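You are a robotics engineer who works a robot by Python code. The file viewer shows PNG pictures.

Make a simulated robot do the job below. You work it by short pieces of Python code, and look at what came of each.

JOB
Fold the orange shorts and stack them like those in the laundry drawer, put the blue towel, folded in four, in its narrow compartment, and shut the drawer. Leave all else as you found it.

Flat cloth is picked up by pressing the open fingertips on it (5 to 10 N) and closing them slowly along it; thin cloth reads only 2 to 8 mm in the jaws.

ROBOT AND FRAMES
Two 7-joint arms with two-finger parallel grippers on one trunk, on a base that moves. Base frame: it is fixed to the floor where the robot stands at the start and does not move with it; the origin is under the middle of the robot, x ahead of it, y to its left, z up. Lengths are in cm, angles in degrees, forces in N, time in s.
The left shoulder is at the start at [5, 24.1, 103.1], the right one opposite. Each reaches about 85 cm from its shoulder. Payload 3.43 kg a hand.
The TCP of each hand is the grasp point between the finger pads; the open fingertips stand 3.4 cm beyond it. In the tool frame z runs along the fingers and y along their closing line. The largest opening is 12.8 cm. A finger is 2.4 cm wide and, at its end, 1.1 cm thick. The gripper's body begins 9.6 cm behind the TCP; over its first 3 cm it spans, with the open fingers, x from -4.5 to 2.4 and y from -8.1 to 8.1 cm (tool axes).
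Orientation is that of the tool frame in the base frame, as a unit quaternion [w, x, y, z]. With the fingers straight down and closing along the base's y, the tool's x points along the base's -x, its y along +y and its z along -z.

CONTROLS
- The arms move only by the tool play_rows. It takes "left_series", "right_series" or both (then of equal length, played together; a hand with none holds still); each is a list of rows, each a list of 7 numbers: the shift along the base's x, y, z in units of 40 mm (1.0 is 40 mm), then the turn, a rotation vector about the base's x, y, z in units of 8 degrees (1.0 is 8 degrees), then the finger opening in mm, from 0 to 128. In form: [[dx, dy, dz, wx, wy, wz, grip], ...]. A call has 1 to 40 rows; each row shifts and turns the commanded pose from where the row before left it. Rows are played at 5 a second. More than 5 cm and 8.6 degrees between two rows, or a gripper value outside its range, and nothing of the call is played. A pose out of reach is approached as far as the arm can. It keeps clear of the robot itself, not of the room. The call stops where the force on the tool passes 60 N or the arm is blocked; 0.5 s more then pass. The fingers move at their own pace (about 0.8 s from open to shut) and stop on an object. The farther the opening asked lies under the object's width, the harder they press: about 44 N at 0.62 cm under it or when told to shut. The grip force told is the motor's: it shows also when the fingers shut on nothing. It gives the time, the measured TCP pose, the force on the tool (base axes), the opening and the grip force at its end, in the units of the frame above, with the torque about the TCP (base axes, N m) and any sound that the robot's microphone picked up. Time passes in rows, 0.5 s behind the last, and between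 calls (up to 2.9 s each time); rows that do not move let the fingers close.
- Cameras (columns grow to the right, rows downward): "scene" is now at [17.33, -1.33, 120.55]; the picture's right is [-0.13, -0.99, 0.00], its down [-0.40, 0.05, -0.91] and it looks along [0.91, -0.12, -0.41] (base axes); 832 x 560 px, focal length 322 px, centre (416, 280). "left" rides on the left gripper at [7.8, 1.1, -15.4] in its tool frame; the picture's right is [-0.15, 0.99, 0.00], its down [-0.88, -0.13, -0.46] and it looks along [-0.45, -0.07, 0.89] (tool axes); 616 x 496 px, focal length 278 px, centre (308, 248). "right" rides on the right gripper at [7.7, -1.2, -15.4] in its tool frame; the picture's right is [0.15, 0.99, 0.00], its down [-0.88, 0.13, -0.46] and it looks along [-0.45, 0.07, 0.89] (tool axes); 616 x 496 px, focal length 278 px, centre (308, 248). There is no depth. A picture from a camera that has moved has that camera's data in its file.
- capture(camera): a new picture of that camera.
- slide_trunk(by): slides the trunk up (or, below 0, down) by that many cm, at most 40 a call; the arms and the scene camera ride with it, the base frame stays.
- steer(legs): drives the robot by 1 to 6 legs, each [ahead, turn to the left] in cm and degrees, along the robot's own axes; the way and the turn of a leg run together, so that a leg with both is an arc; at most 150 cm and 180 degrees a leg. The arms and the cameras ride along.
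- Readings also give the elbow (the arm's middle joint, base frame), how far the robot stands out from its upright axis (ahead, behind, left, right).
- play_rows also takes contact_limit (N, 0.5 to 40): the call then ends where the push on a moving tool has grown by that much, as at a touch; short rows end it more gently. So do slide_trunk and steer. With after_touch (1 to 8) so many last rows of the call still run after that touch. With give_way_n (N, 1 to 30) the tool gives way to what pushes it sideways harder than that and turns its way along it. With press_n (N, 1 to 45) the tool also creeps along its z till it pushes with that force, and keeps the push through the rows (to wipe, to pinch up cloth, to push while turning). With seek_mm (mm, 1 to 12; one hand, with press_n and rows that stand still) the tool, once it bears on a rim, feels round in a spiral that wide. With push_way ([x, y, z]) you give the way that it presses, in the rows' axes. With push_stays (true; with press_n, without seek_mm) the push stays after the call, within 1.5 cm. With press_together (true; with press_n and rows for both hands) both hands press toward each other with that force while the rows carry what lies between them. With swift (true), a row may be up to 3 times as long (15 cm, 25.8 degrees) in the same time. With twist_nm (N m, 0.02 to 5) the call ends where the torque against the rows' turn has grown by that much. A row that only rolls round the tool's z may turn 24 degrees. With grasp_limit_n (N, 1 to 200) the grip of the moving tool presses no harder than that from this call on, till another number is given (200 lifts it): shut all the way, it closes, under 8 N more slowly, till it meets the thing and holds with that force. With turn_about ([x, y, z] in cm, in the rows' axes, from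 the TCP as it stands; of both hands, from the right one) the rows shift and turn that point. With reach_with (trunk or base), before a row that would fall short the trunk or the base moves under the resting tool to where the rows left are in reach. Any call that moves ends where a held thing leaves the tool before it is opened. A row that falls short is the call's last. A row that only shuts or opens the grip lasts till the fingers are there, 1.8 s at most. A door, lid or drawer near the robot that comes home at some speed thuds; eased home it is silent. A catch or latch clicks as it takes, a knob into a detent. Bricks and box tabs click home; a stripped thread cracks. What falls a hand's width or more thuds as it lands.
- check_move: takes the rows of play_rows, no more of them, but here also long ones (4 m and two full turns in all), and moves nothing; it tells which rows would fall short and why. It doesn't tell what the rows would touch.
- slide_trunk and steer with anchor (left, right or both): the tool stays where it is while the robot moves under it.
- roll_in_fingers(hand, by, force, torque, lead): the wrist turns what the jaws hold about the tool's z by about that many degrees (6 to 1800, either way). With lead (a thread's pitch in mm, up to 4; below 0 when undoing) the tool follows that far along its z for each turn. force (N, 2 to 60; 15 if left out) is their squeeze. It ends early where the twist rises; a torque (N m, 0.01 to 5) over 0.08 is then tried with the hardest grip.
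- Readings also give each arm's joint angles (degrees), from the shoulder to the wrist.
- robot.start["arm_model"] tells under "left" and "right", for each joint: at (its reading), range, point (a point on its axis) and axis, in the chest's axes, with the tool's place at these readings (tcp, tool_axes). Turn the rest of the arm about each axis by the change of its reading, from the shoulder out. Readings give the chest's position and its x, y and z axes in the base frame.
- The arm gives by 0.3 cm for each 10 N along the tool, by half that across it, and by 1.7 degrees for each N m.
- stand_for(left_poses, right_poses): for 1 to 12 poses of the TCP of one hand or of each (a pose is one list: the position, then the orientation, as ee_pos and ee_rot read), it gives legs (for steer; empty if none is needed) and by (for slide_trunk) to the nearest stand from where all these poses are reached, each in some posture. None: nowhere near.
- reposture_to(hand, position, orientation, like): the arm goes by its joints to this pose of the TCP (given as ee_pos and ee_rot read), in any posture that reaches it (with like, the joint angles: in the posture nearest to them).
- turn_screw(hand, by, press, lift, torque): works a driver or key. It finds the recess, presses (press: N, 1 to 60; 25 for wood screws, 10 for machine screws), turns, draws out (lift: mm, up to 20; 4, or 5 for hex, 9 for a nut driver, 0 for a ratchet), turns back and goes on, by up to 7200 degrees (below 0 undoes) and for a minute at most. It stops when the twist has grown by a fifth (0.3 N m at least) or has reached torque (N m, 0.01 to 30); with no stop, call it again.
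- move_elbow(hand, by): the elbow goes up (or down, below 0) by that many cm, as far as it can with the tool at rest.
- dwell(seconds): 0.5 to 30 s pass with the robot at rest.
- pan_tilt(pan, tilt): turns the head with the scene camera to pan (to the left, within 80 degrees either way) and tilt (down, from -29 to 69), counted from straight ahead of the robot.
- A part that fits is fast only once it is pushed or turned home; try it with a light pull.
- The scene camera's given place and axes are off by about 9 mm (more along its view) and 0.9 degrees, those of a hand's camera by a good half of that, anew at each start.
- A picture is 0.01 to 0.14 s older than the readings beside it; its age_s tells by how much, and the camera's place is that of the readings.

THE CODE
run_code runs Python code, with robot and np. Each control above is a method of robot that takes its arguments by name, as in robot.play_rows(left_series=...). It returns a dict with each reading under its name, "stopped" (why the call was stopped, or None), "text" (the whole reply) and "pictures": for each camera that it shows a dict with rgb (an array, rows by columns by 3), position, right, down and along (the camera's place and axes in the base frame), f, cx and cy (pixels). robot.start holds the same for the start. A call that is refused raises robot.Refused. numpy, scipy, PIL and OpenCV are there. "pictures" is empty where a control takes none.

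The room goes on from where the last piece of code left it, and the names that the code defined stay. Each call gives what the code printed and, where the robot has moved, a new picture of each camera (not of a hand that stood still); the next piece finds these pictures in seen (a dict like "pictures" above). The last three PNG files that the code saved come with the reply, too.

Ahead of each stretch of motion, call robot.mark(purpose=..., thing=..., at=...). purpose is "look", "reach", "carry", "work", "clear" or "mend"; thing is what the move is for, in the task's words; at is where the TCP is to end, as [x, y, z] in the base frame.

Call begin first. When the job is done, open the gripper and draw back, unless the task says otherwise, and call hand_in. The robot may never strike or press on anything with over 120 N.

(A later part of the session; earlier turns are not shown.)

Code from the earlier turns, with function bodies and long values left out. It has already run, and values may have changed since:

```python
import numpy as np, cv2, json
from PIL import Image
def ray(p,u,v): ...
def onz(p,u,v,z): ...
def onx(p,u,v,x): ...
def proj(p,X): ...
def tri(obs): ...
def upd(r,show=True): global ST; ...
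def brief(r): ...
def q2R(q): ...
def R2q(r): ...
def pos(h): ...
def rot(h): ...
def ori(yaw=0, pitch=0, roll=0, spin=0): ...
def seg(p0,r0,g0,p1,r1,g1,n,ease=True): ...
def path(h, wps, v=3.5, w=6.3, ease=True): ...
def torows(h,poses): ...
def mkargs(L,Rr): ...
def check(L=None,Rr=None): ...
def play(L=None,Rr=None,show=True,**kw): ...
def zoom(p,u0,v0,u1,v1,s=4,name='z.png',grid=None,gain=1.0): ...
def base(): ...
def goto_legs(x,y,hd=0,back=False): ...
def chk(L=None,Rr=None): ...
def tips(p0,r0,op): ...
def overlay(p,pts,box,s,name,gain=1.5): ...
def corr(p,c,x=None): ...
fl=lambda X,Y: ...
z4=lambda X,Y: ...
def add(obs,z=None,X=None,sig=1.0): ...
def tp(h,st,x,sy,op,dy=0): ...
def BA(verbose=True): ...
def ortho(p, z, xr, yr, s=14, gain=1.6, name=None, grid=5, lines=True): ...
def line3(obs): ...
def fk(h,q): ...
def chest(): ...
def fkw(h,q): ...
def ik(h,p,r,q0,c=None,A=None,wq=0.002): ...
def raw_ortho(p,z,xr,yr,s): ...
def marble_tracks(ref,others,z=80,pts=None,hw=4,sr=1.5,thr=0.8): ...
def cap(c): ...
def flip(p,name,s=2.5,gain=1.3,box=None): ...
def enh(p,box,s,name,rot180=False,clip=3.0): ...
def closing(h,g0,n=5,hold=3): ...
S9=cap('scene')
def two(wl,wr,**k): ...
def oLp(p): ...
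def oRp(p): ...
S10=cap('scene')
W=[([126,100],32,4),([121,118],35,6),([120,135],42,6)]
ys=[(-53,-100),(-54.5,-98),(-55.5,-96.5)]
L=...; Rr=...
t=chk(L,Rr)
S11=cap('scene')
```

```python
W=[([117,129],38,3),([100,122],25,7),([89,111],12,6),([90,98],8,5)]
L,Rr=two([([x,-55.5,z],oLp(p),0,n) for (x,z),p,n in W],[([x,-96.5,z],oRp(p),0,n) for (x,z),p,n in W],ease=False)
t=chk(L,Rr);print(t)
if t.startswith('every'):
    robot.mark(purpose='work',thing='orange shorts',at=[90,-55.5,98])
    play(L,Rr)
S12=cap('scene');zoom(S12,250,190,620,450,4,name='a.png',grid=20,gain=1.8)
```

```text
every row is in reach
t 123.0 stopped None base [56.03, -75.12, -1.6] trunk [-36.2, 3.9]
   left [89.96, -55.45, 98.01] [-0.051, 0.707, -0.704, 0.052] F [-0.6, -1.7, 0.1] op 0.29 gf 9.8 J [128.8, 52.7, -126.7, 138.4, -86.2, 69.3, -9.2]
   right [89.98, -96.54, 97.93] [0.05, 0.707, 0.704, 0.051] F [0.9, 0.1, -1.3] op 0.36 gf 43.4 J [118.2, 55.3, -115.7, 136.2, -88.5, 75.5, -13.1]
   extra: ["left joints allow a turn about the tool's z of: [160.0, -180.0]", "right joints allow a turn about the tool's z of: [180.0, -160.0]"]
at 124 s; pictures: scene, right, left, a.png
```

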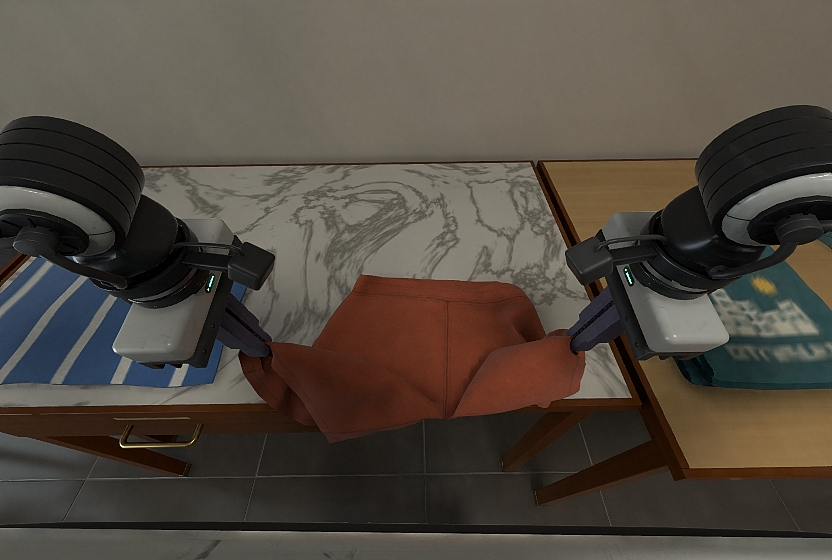

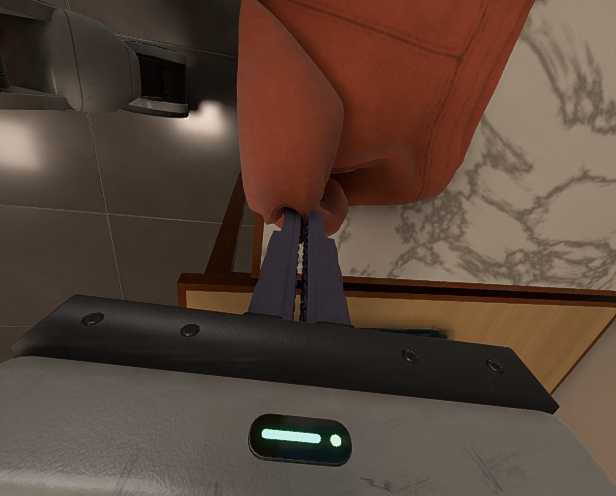

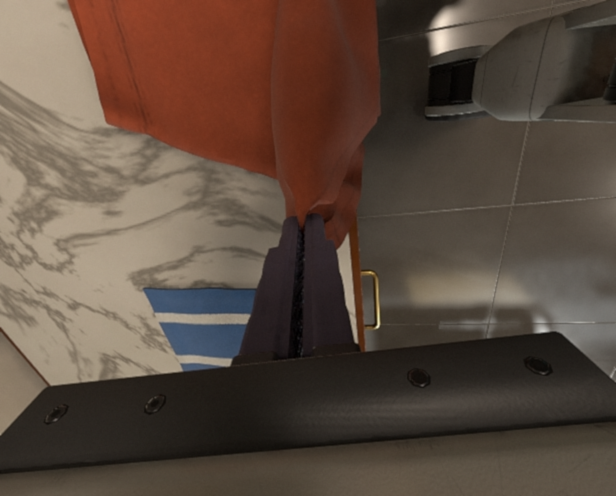

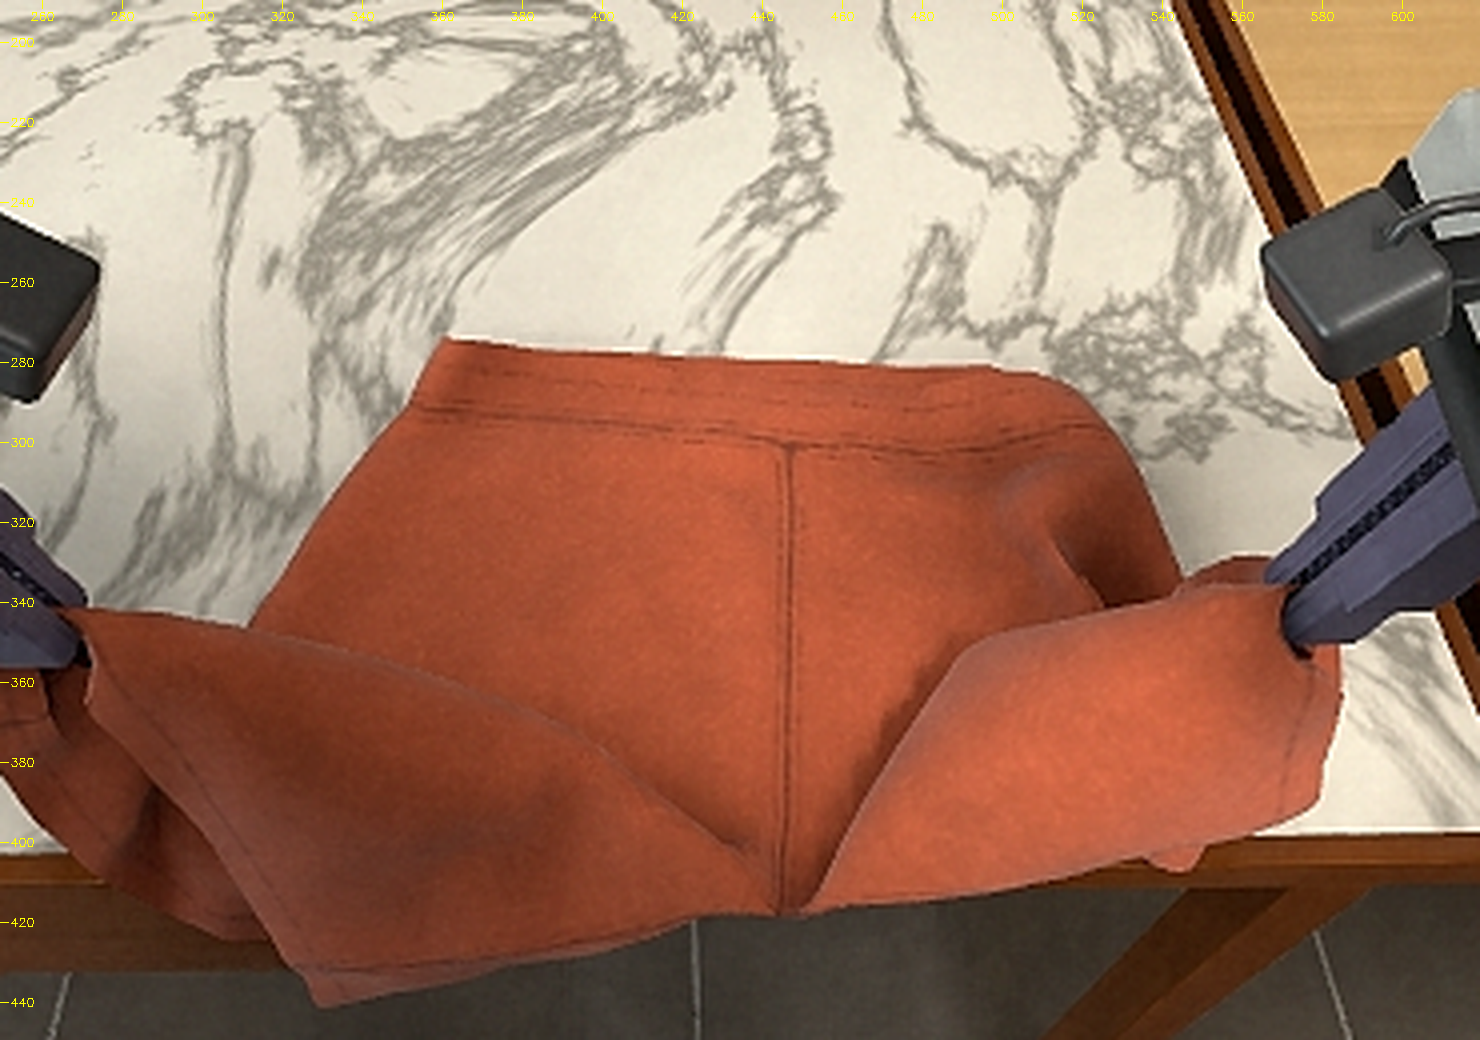

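```python
R12=cap('right');L12=cap('left')
a=ortho(S12,80.7,(80,122),(-108,-48),s=14,lines=False,gain=1.8);b=ortho(L12,80.7,(80,122),(-108,-48),s=14,lines=False,gain=1.5);c=ortho(R12,80.7,(80,122),(-108,-48),s=14,lines=False,gain=1.3)
Image.fromarray(np.vstack([np.hstack([a,a*0]),np.hstack([b,c])])).save('a.png')
enh(R12,(320,0,560,230),6,'b.png')
print(tri([(S12,361,274),(L12,106,123)]))
```

```text
(array([113.87, -64.44,  81.4 ]), [[-0.0, -0.0], [0.0, -0.0]])
at 124 s; pictures: a.png, b.png
```

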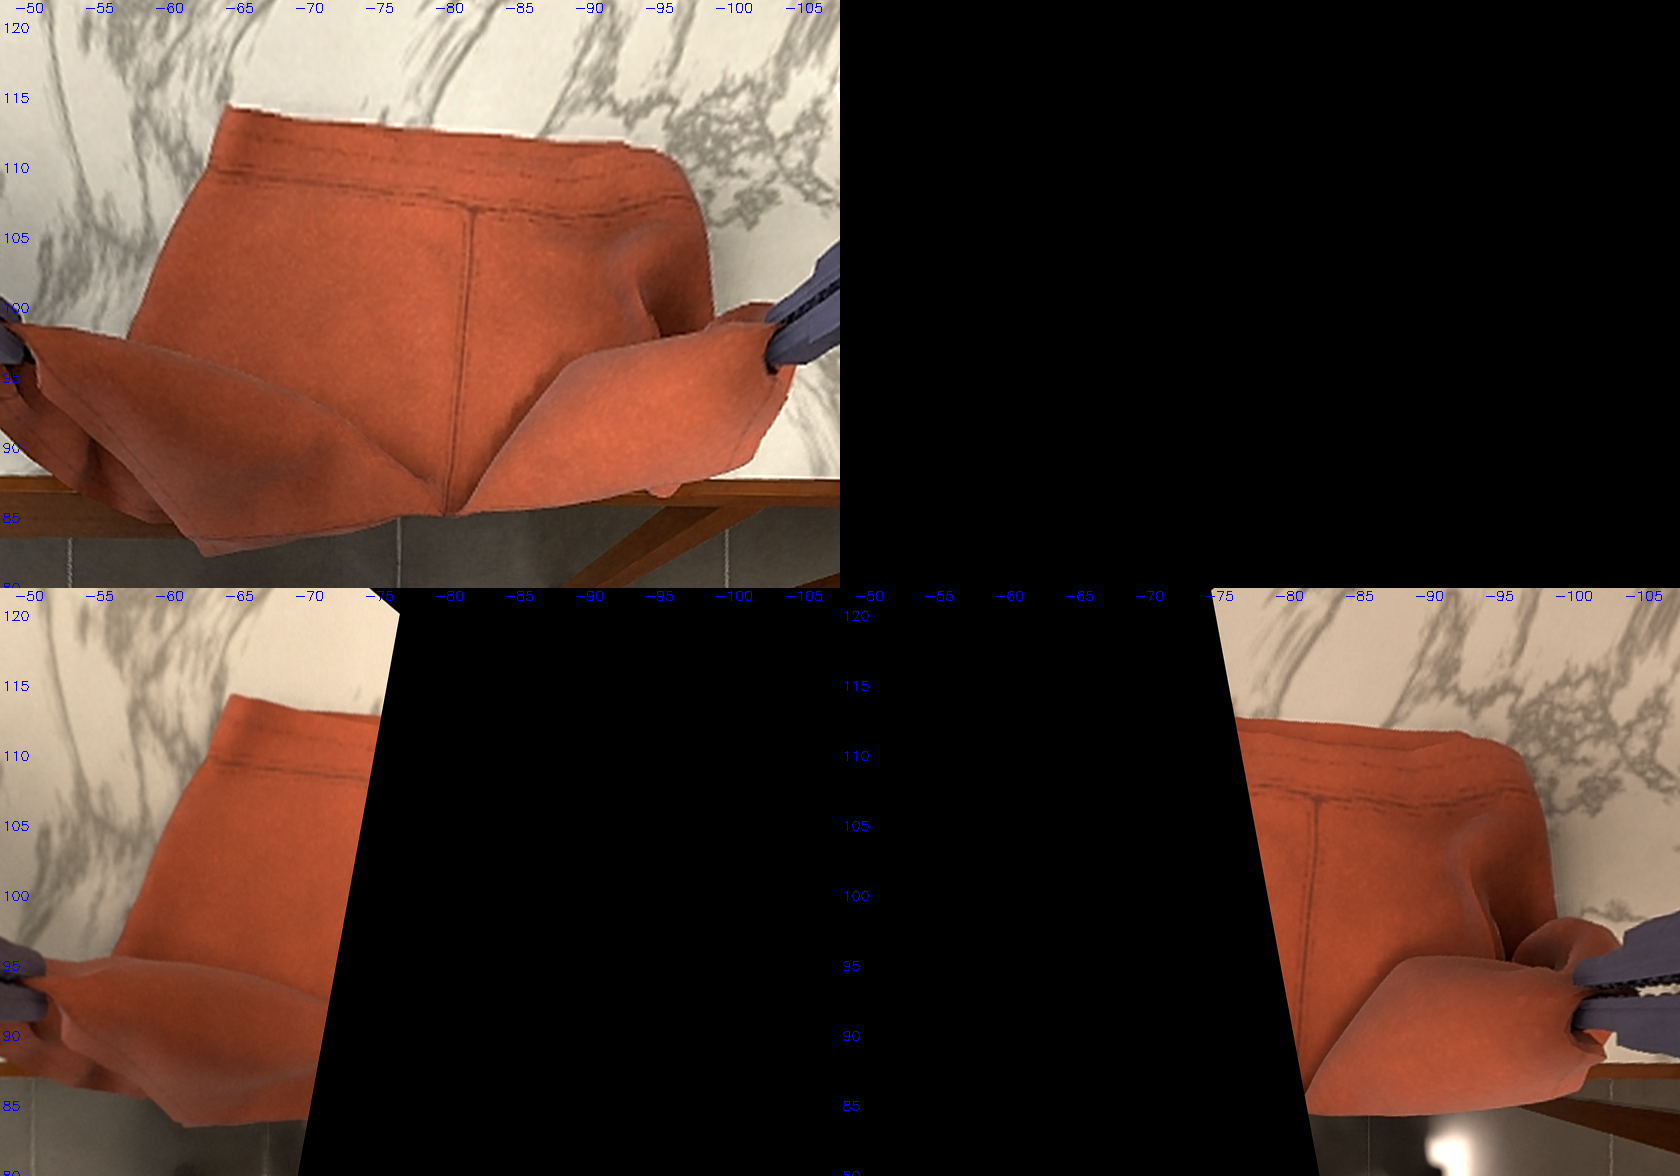

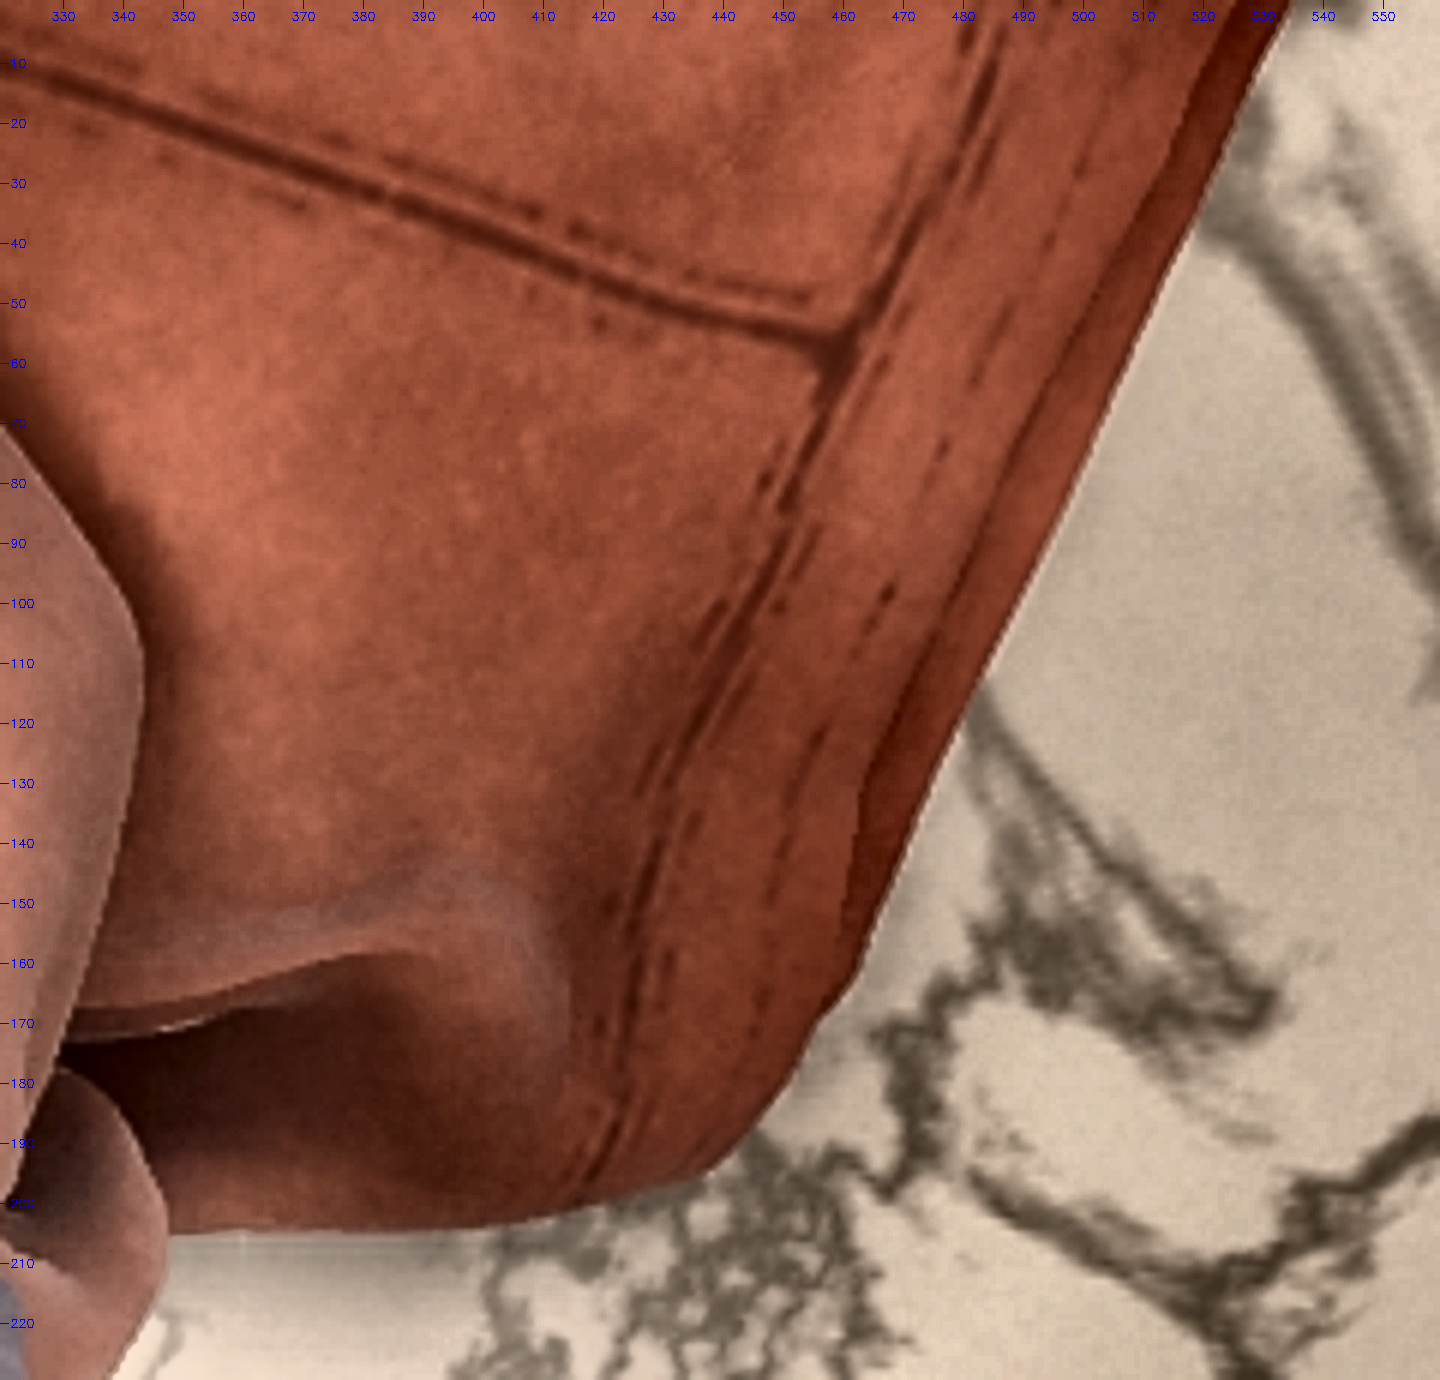

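```python
oW=ori(spin=90,yaw=-8);gL=np.array([112.6,-66.0,84.3])
L1=path('left',[([83,-56,93],oLp(5),0,3),([80.5,-57,84],oLp(5),0,4),(None,None,60,3)],ease=False)
L2_=path('left',[([83,-56,93],oLp(5),0,3),([80.5,-57,84],oLp(5),0,4),(None,None,60,3),([86,-57,95],oLp(5),60,4),(gL+[0,0,7],oW,60,8)],ease=False)
t=chk(L2_);print(t)
if t.startswith('every'):
    robot.mark(purpose='work',thing='orange shorts',at=[80.5,-57,84])
    r=play(L1)
    robot.mark(purpose='reach',thing='orange shorts',at=list(gL))
    r=play(path('left',[([86,-57,95],oLp(5),60,4),(gL+[0,0,7],oW,60,8)],ease=False))
L13=cap('left');overlay(L13,tips(gL-[0,0,.5],oW,6),(130,20,500,330),4,'a.png',1.3)
```

```text
left hand would fall short: row 2, 3, 5 (row 2: joint 4 at its end (1 is at the shoulder); short by 1.1 cm and 0.0 degrees; another posture of the arm reaches the last pose; with reach_with the robot looks for a place from which the rows are in reach)
at 124 s; pictures: scene, a.png
```

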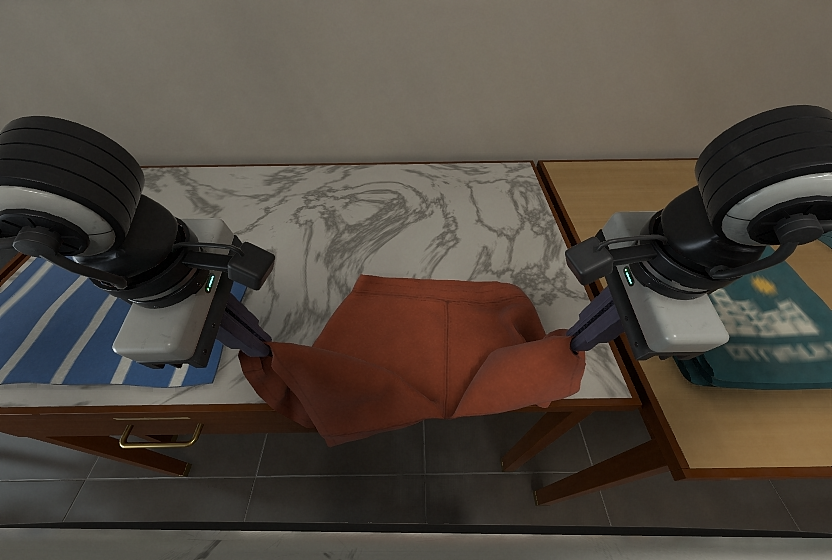

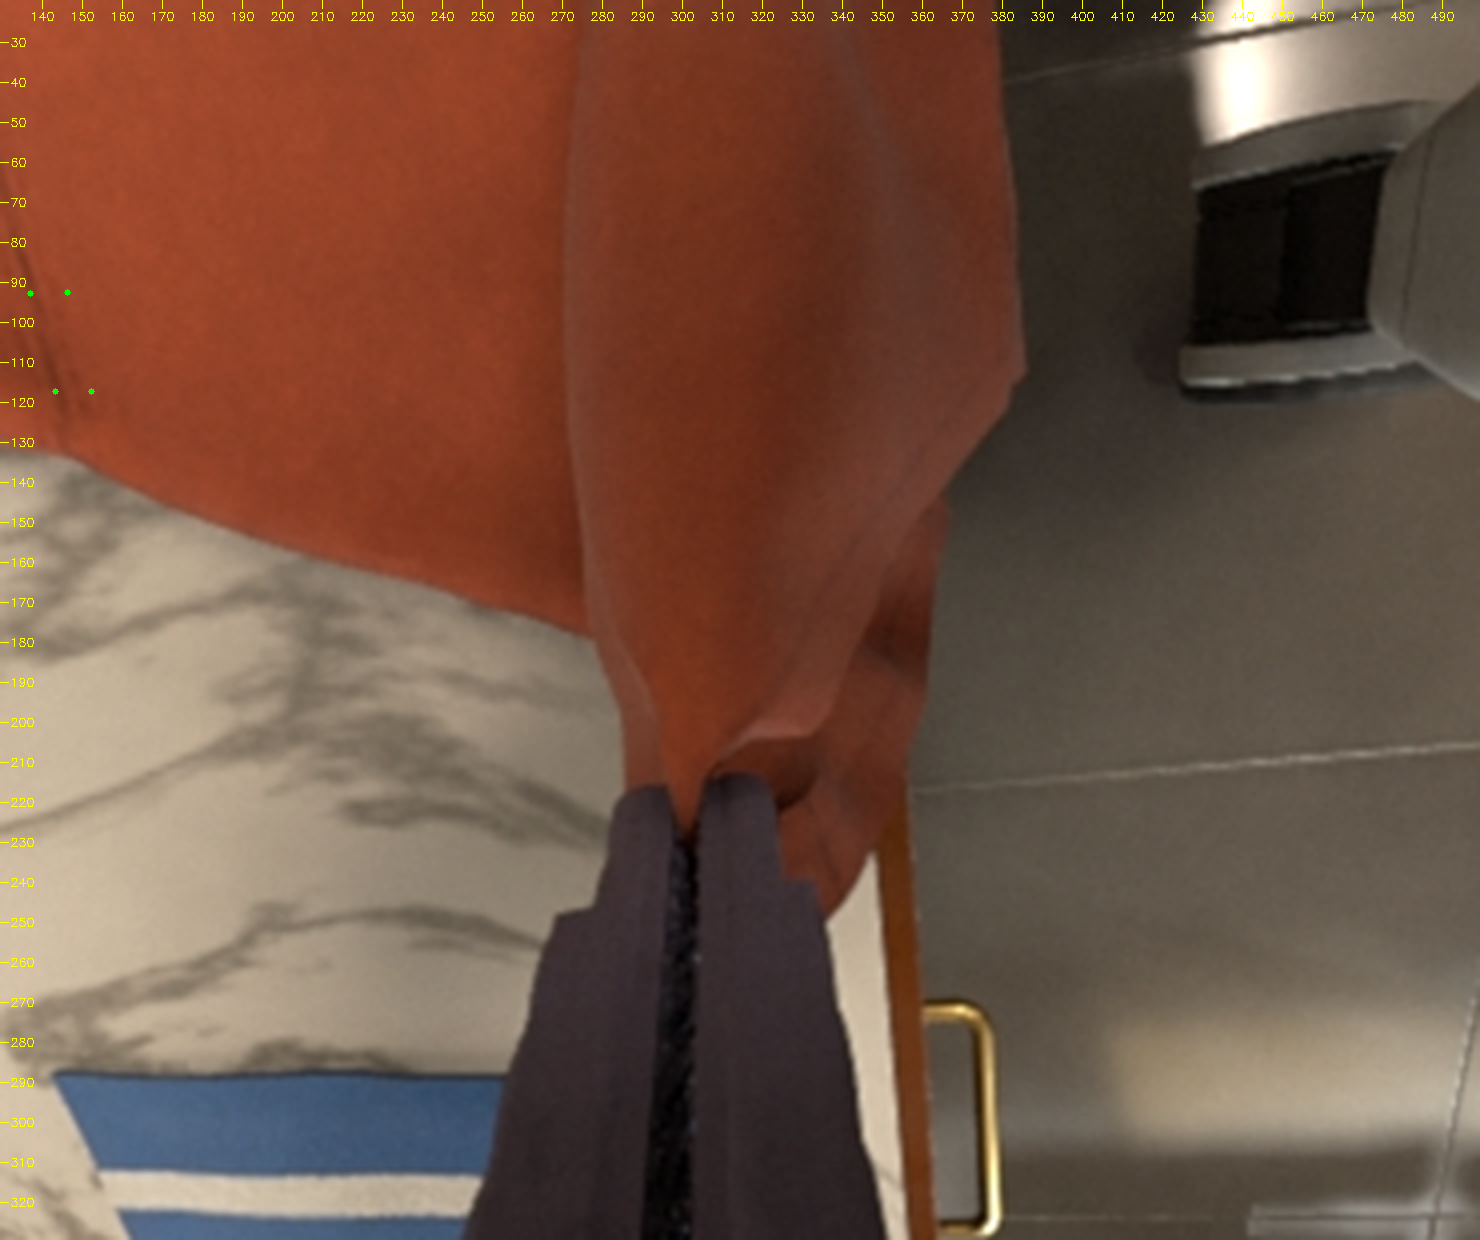

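```python
w1=[([84,-56,92],oLp(-10),0,3),([80.5,-57,84],oLp(-20),0,4),(None,None,60,3)]
w2=[([88,-57,94],oLp(-10),60,4),(gL+[0,0,7],oW,60,8)]
t=chk(path('left',w1+w2,ease=False));print(t)
if t.startswith('every'):
    robot.mark(purpose='work',thing='orange shorts',at=[80.5,-57,84])
    r=play(path('left',w1,ease=False))
    robot.mark(purpose='reach',thing='orange shorts',at=list(gL))
    r=play(path('left',w2,ease=False))
L13=cap('left');overlay(L13,tips(gL-[0,0,.5],oW,6),(130,20,500,330),4,'a.png',1.3)
```

```text
every row is in reach
t 126.9 stopped None base [56.03, -75.12, -1.6] trunk [-36.2, 3.9]
   left [80.49, -57.03, 83.98] [-0.125, -0.695, 0.697, 0.124] F [-0.2, -1.0, -0.9] op 5.99 gf 0.0 J [97.0, 45.3, -126.7, 127.5, -84.0, 65.3, -14.2]
   right [89.98, -96.55, 98.02] [0.05, 0.707, 0.704, 0.051] F [-0.1, 0.2, -1.8] op 0.36 gf 43.8 J [118.5, 55.3, -115.5, 136.2, -88.1, 75.6, -13.1]
   extra: ["left joints allow a turn about the tool's z of: [150.0, -190.0]"]
t 130.1 stopped None base [56.03, -75.12, -1.6] trunk [-36.2, 3.9]
   left [112.7, -65.94, 91.31] [-0.002, -0.655, 0.755, 0.003] F [0.6, -0.1, 0.3] op 5.99 gf 0.0 J [96.9, 15.6, -111.3, 65.4, -75.2, 75.7, -50.1]
   right [89.97, -96.54, 97.98] [0.051, 0.706, 0.705, 0.051] F [-0.4, -0.8, -2.9] op 0.36 gf 44.2 J [118.4, 55.3, -115.6, 136.2, -88.2, 75.6, -13.2]
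   extra: ["left joints allow a turn about the tool's z of: [120.0, -230.0]"]
at 131 s; pictures: scene, left, a.png
```

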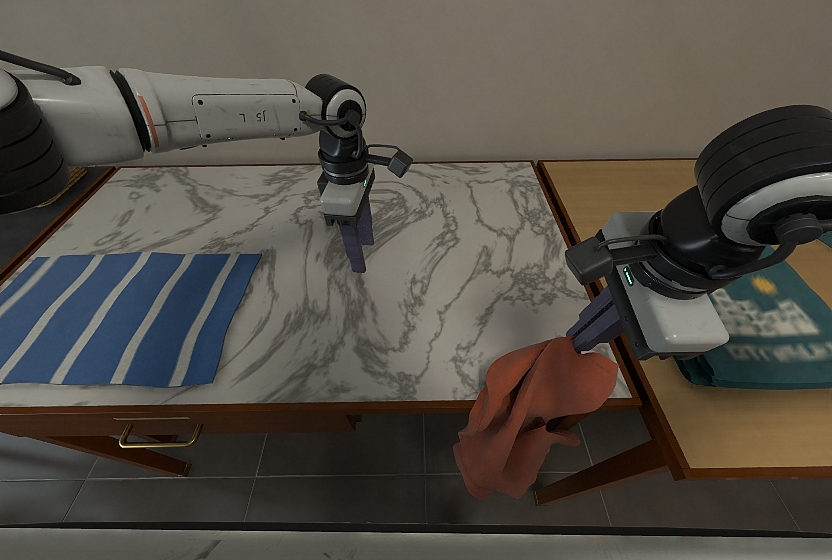

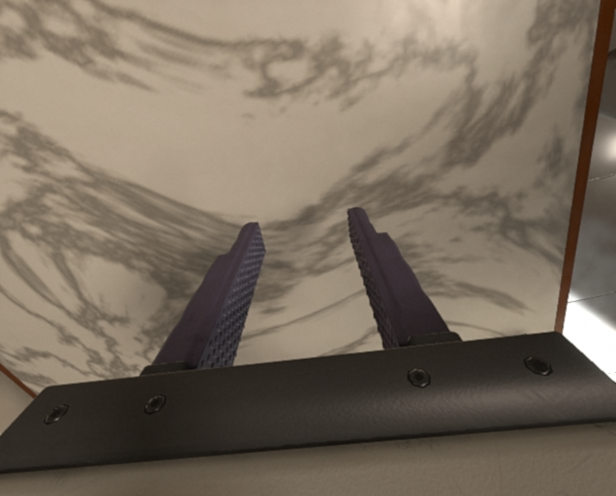

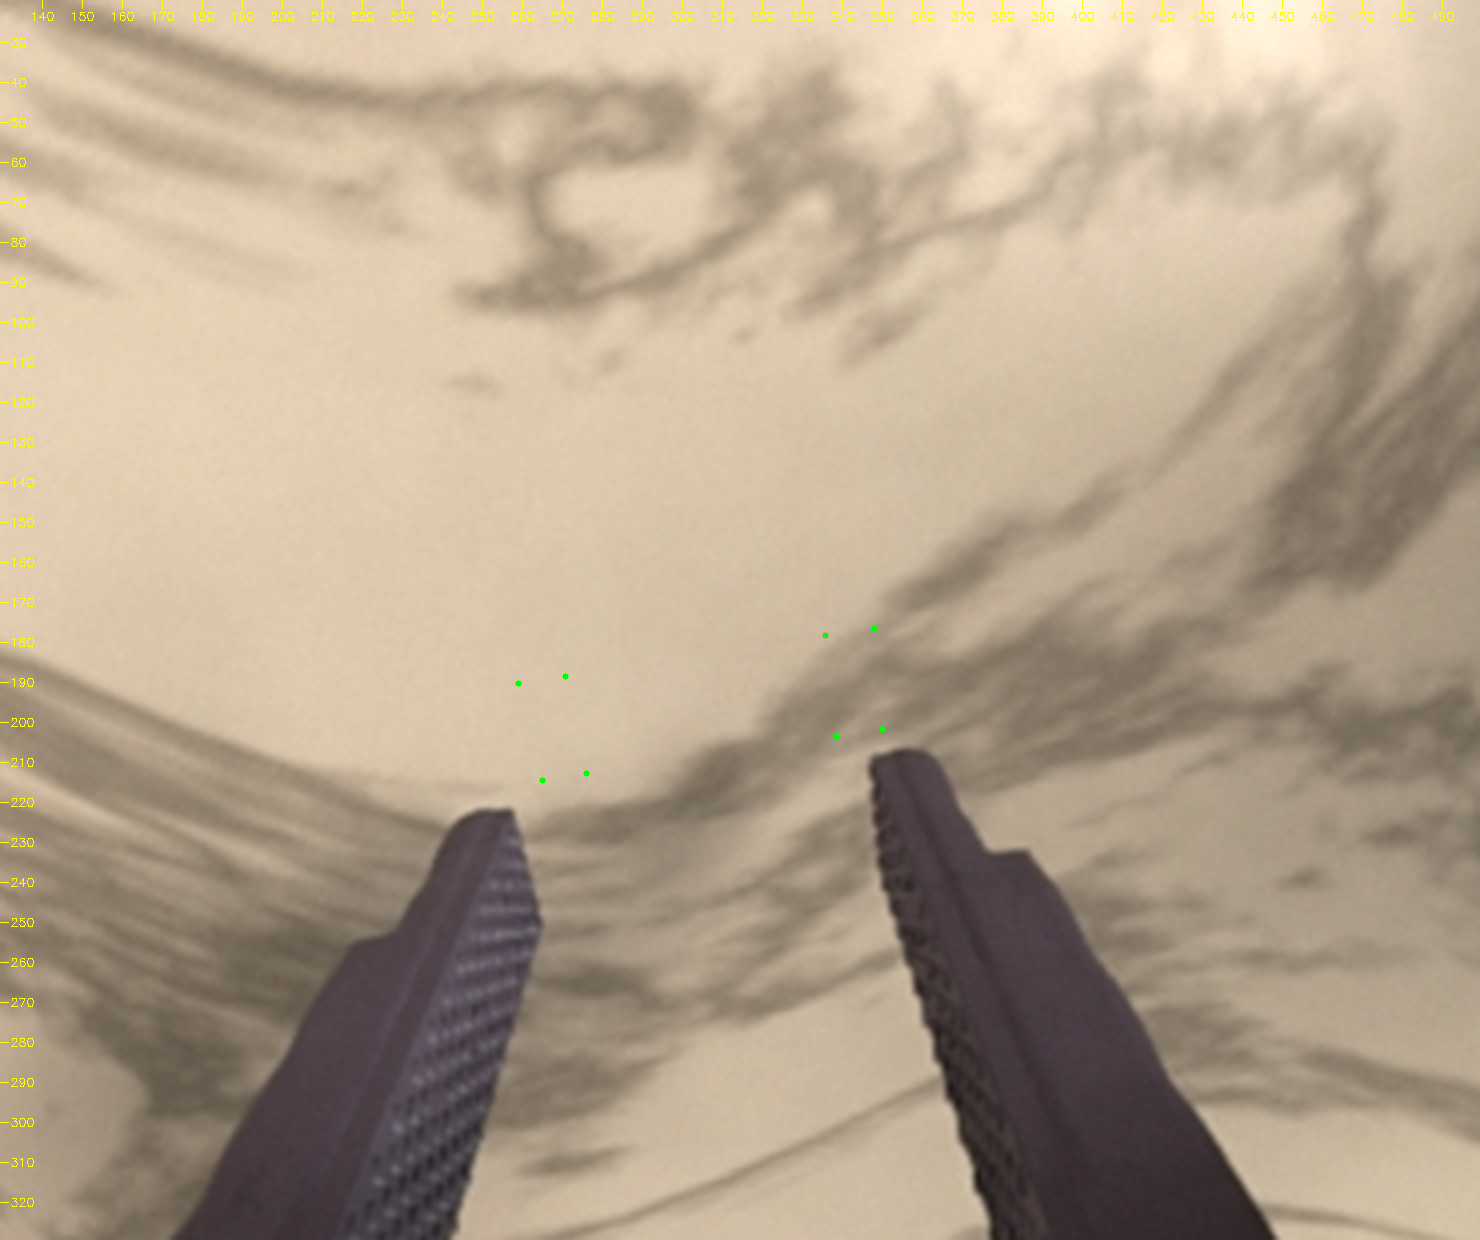

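```python
S13=cap('scene');R13=cap('right')
zoom(S13,430,310,650,520,5,name='b.png',grid=20,gain=2.0)
w=[([92,-95,115],oRp(10),0,5),([100,-90,133],oRp(25),0,6),([106,-86,140],oRp(35),0,4)]
Rr=path('right',w,ease=False);L=path('left',[([100,-48,100],oLp(0),100,15)]);t=chk(L,Rr);print(t)
if t.startswith('every'):
    robot.mark(purpose='mend',thing='orange shorts',at=[106,-86,140])
    play(L,Rr)
S14=cap('scene');zoom(S14,380,0,660,360,4,name='a.png',grid=20,gain=2.0)
```

```text
every row is in reach
t 137.7 stopped None base [56.03, -75.12, -1.6] trunk [-36.2, 3.9]
   left [99.94, -47.96, 99.97] [0.006, -0.706, 0.708, -0.002] F [0.2, -1.0, 0.0] op 10.04 gf 0.0 J [117.0, 57.3, -115.4, 109.4, -77.9, 83.2, -40.4]
   right [105.98, -86.0, 140.02] [0.21, 0.674, 0.676, 0.21] F [-0.5, -1.3, -4.9] op 0.36 gf 44.0 J [144.3, 16.8, -94.5, 66.0, -72.7, 98.1, -41.6]
   extra: ["left joints allow a turn about the tool's z of: [130.0, -220.0]", "right joints allow a turn about the tool's z of: [220.0, -130.0]"]
at 139 s; pictures: scene, right, left, b.png, a.png
```

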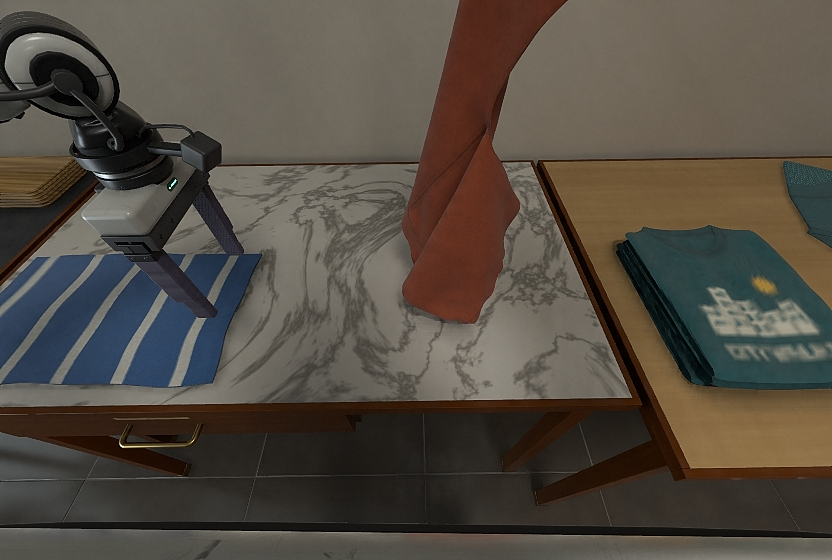

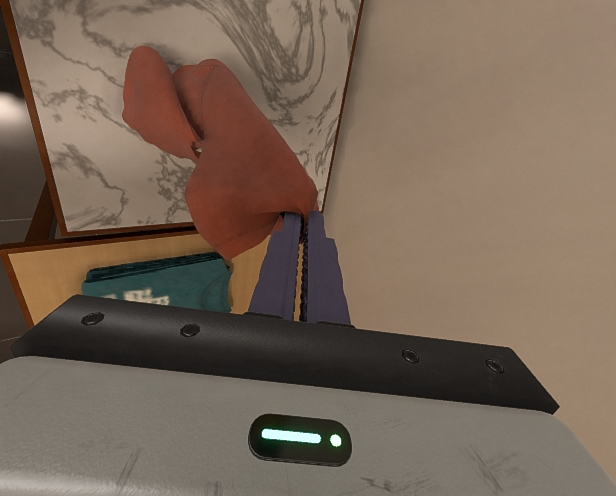

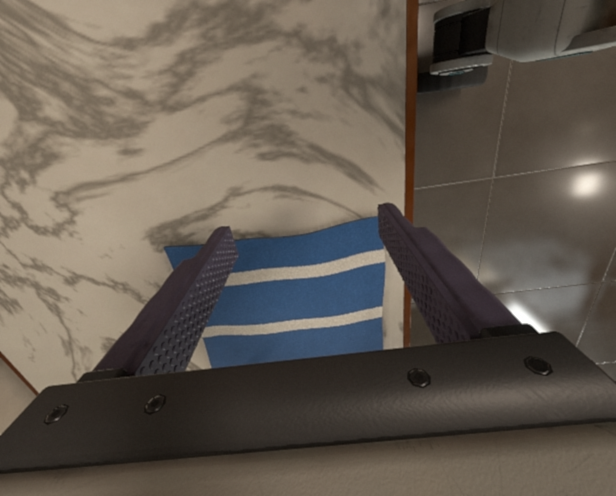

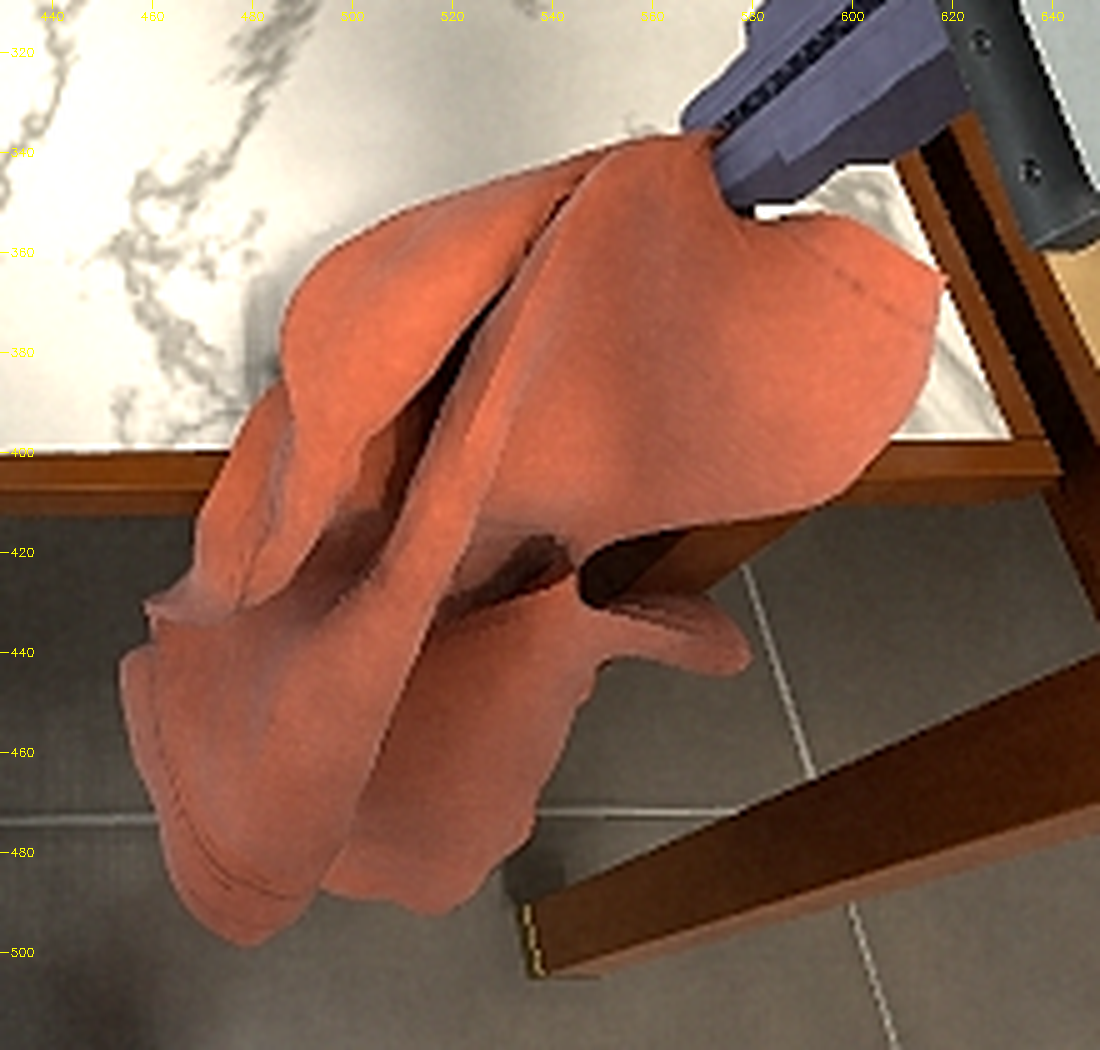

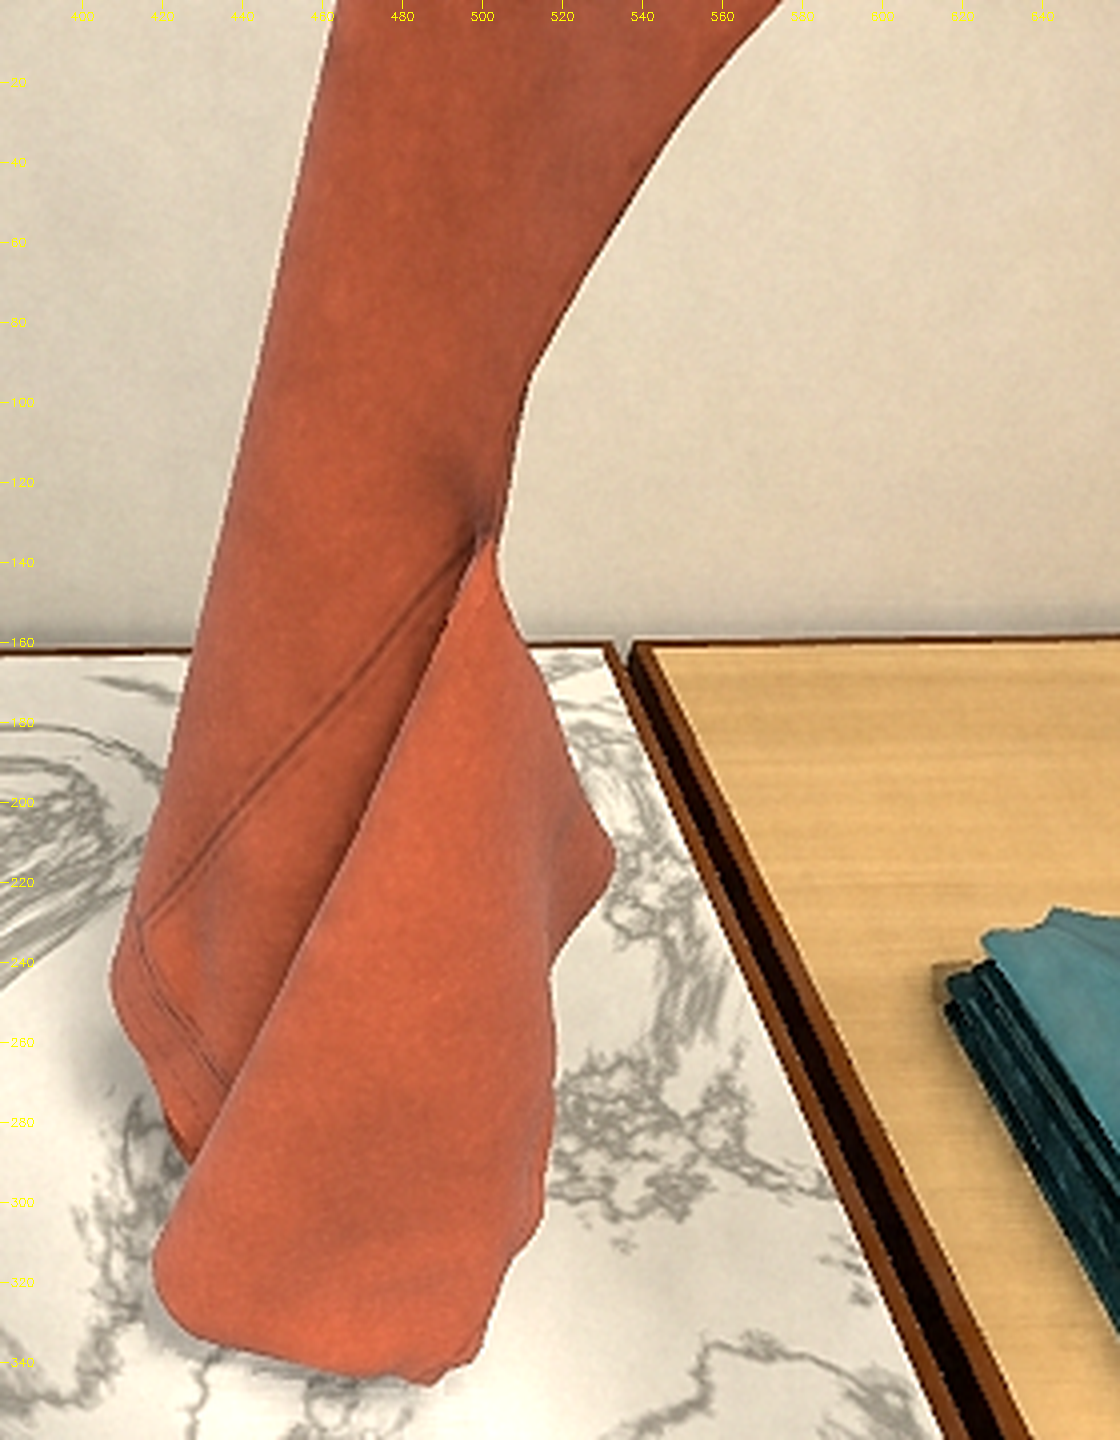

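```python
S15=cap('scene');R15=cap('right')
enh(S15,(370,90,560,360),5,'a.png');enh(R15,(100,20,340,280),5,'b.png')
```

```text
at 143 s; pictures: a.png, b.png
```

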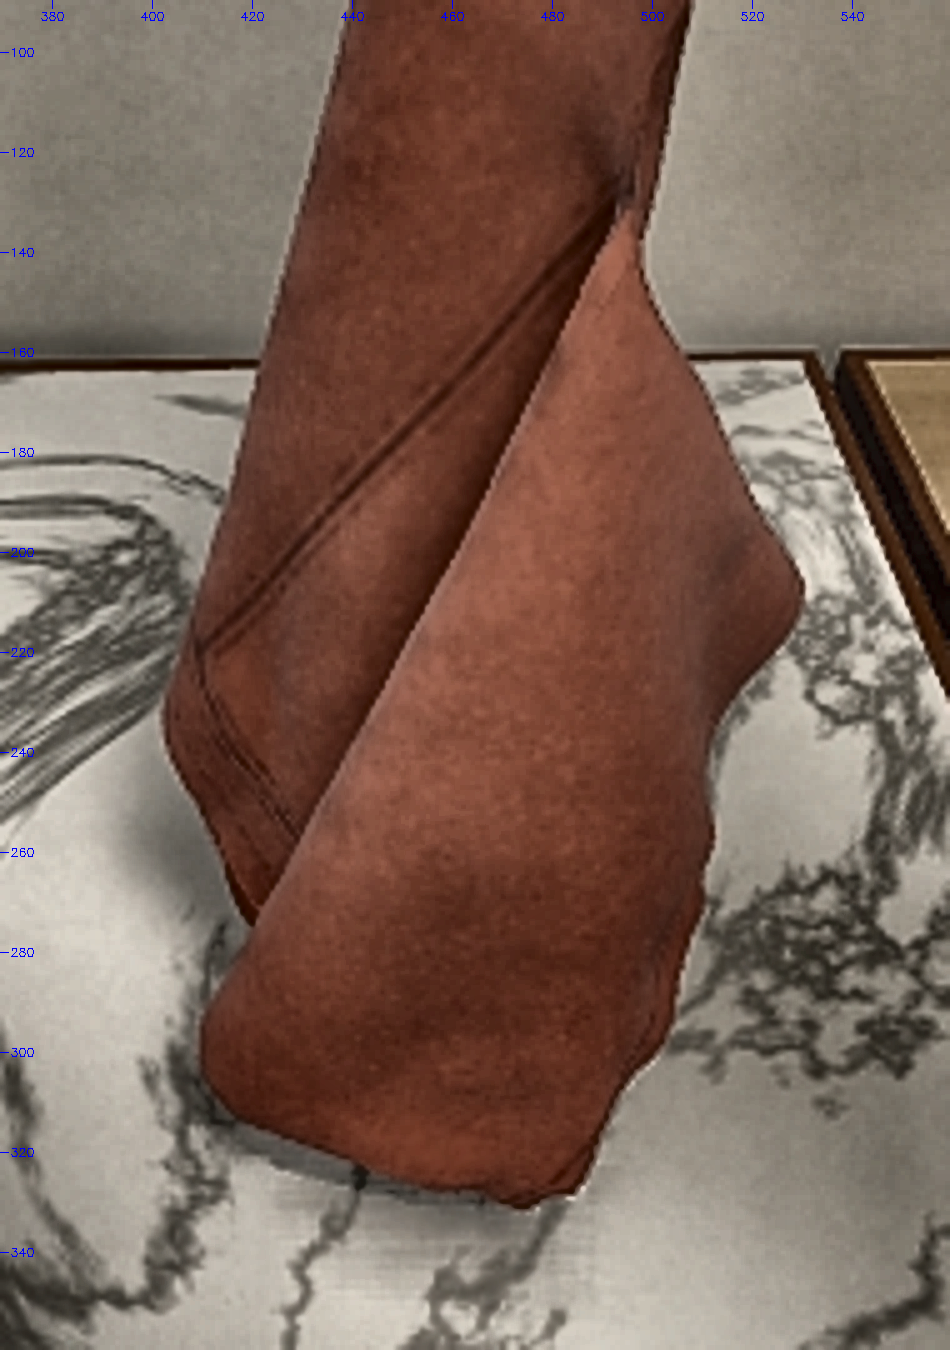

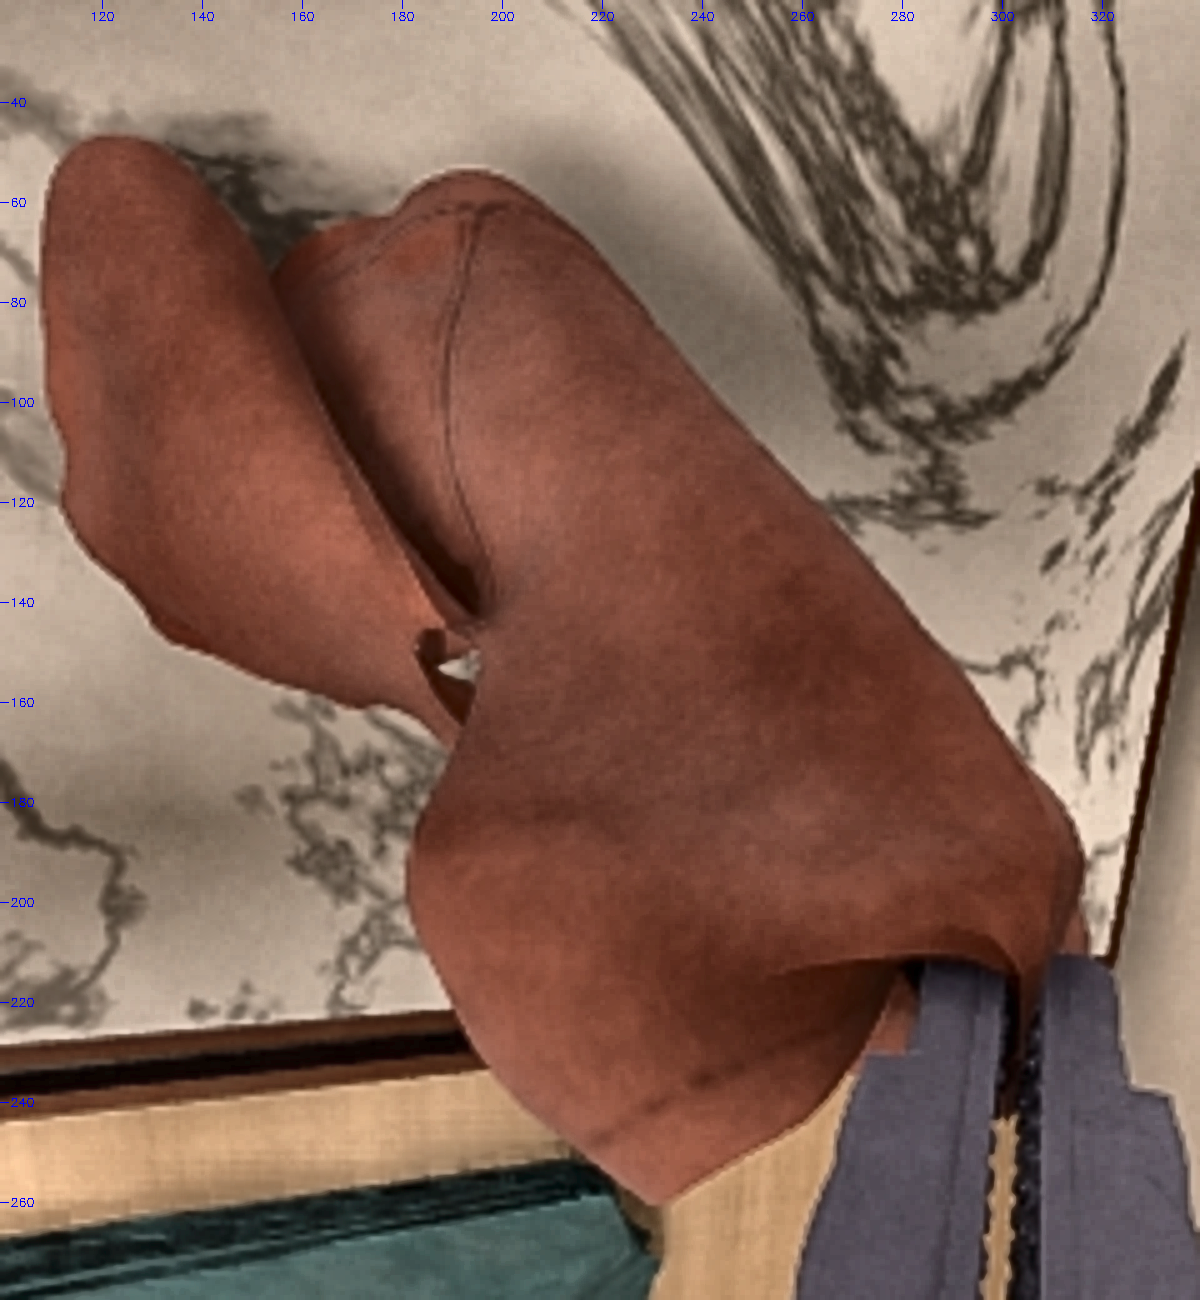

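```python
w=[([114,-86,137],oRp(38),0,3),([124,-88,124],oRp(42),0,6)]
Rr=path('right',w,ease=False);t=chk(None,Rr);print(t)
if t.startswith('every'):
    robot.mark(purpose='mend',thing='orange shorts',at=[124,-88,124])
    play(None,Rr)
S16=cap('scene');enh(S16,(360,110,560,360),5,'a.png')
```

```text
every row is in reach
t 147.8 stopped None base [56.03, -75.12, -1.6] trunk [-36.2, 3.9]
   left [99.95, -47.98, 99.97] [0.005, -0.706, 0.708, -0.002] F [0.5, -1.1, 0.9] op 10.04 gf 0.0 J [118.1, 57.1, -116.7, 109.4, -77.4, 82.6, -40.5]
   right [124.06, -87.96, 123.89] [0.254, 0.662, 0.658, 0.254] F [-0.1, -0.5, -2.5] op 0.35 gf 43.8 J [123.3, 16.3, -105.4, 63.2, -89.1, 69.6, -42.9]
   extra: ["right joints allow a turn about the tool's z of: [210.0, -120.0]"]
at 149 s; pictures: scene, right, a.png
```

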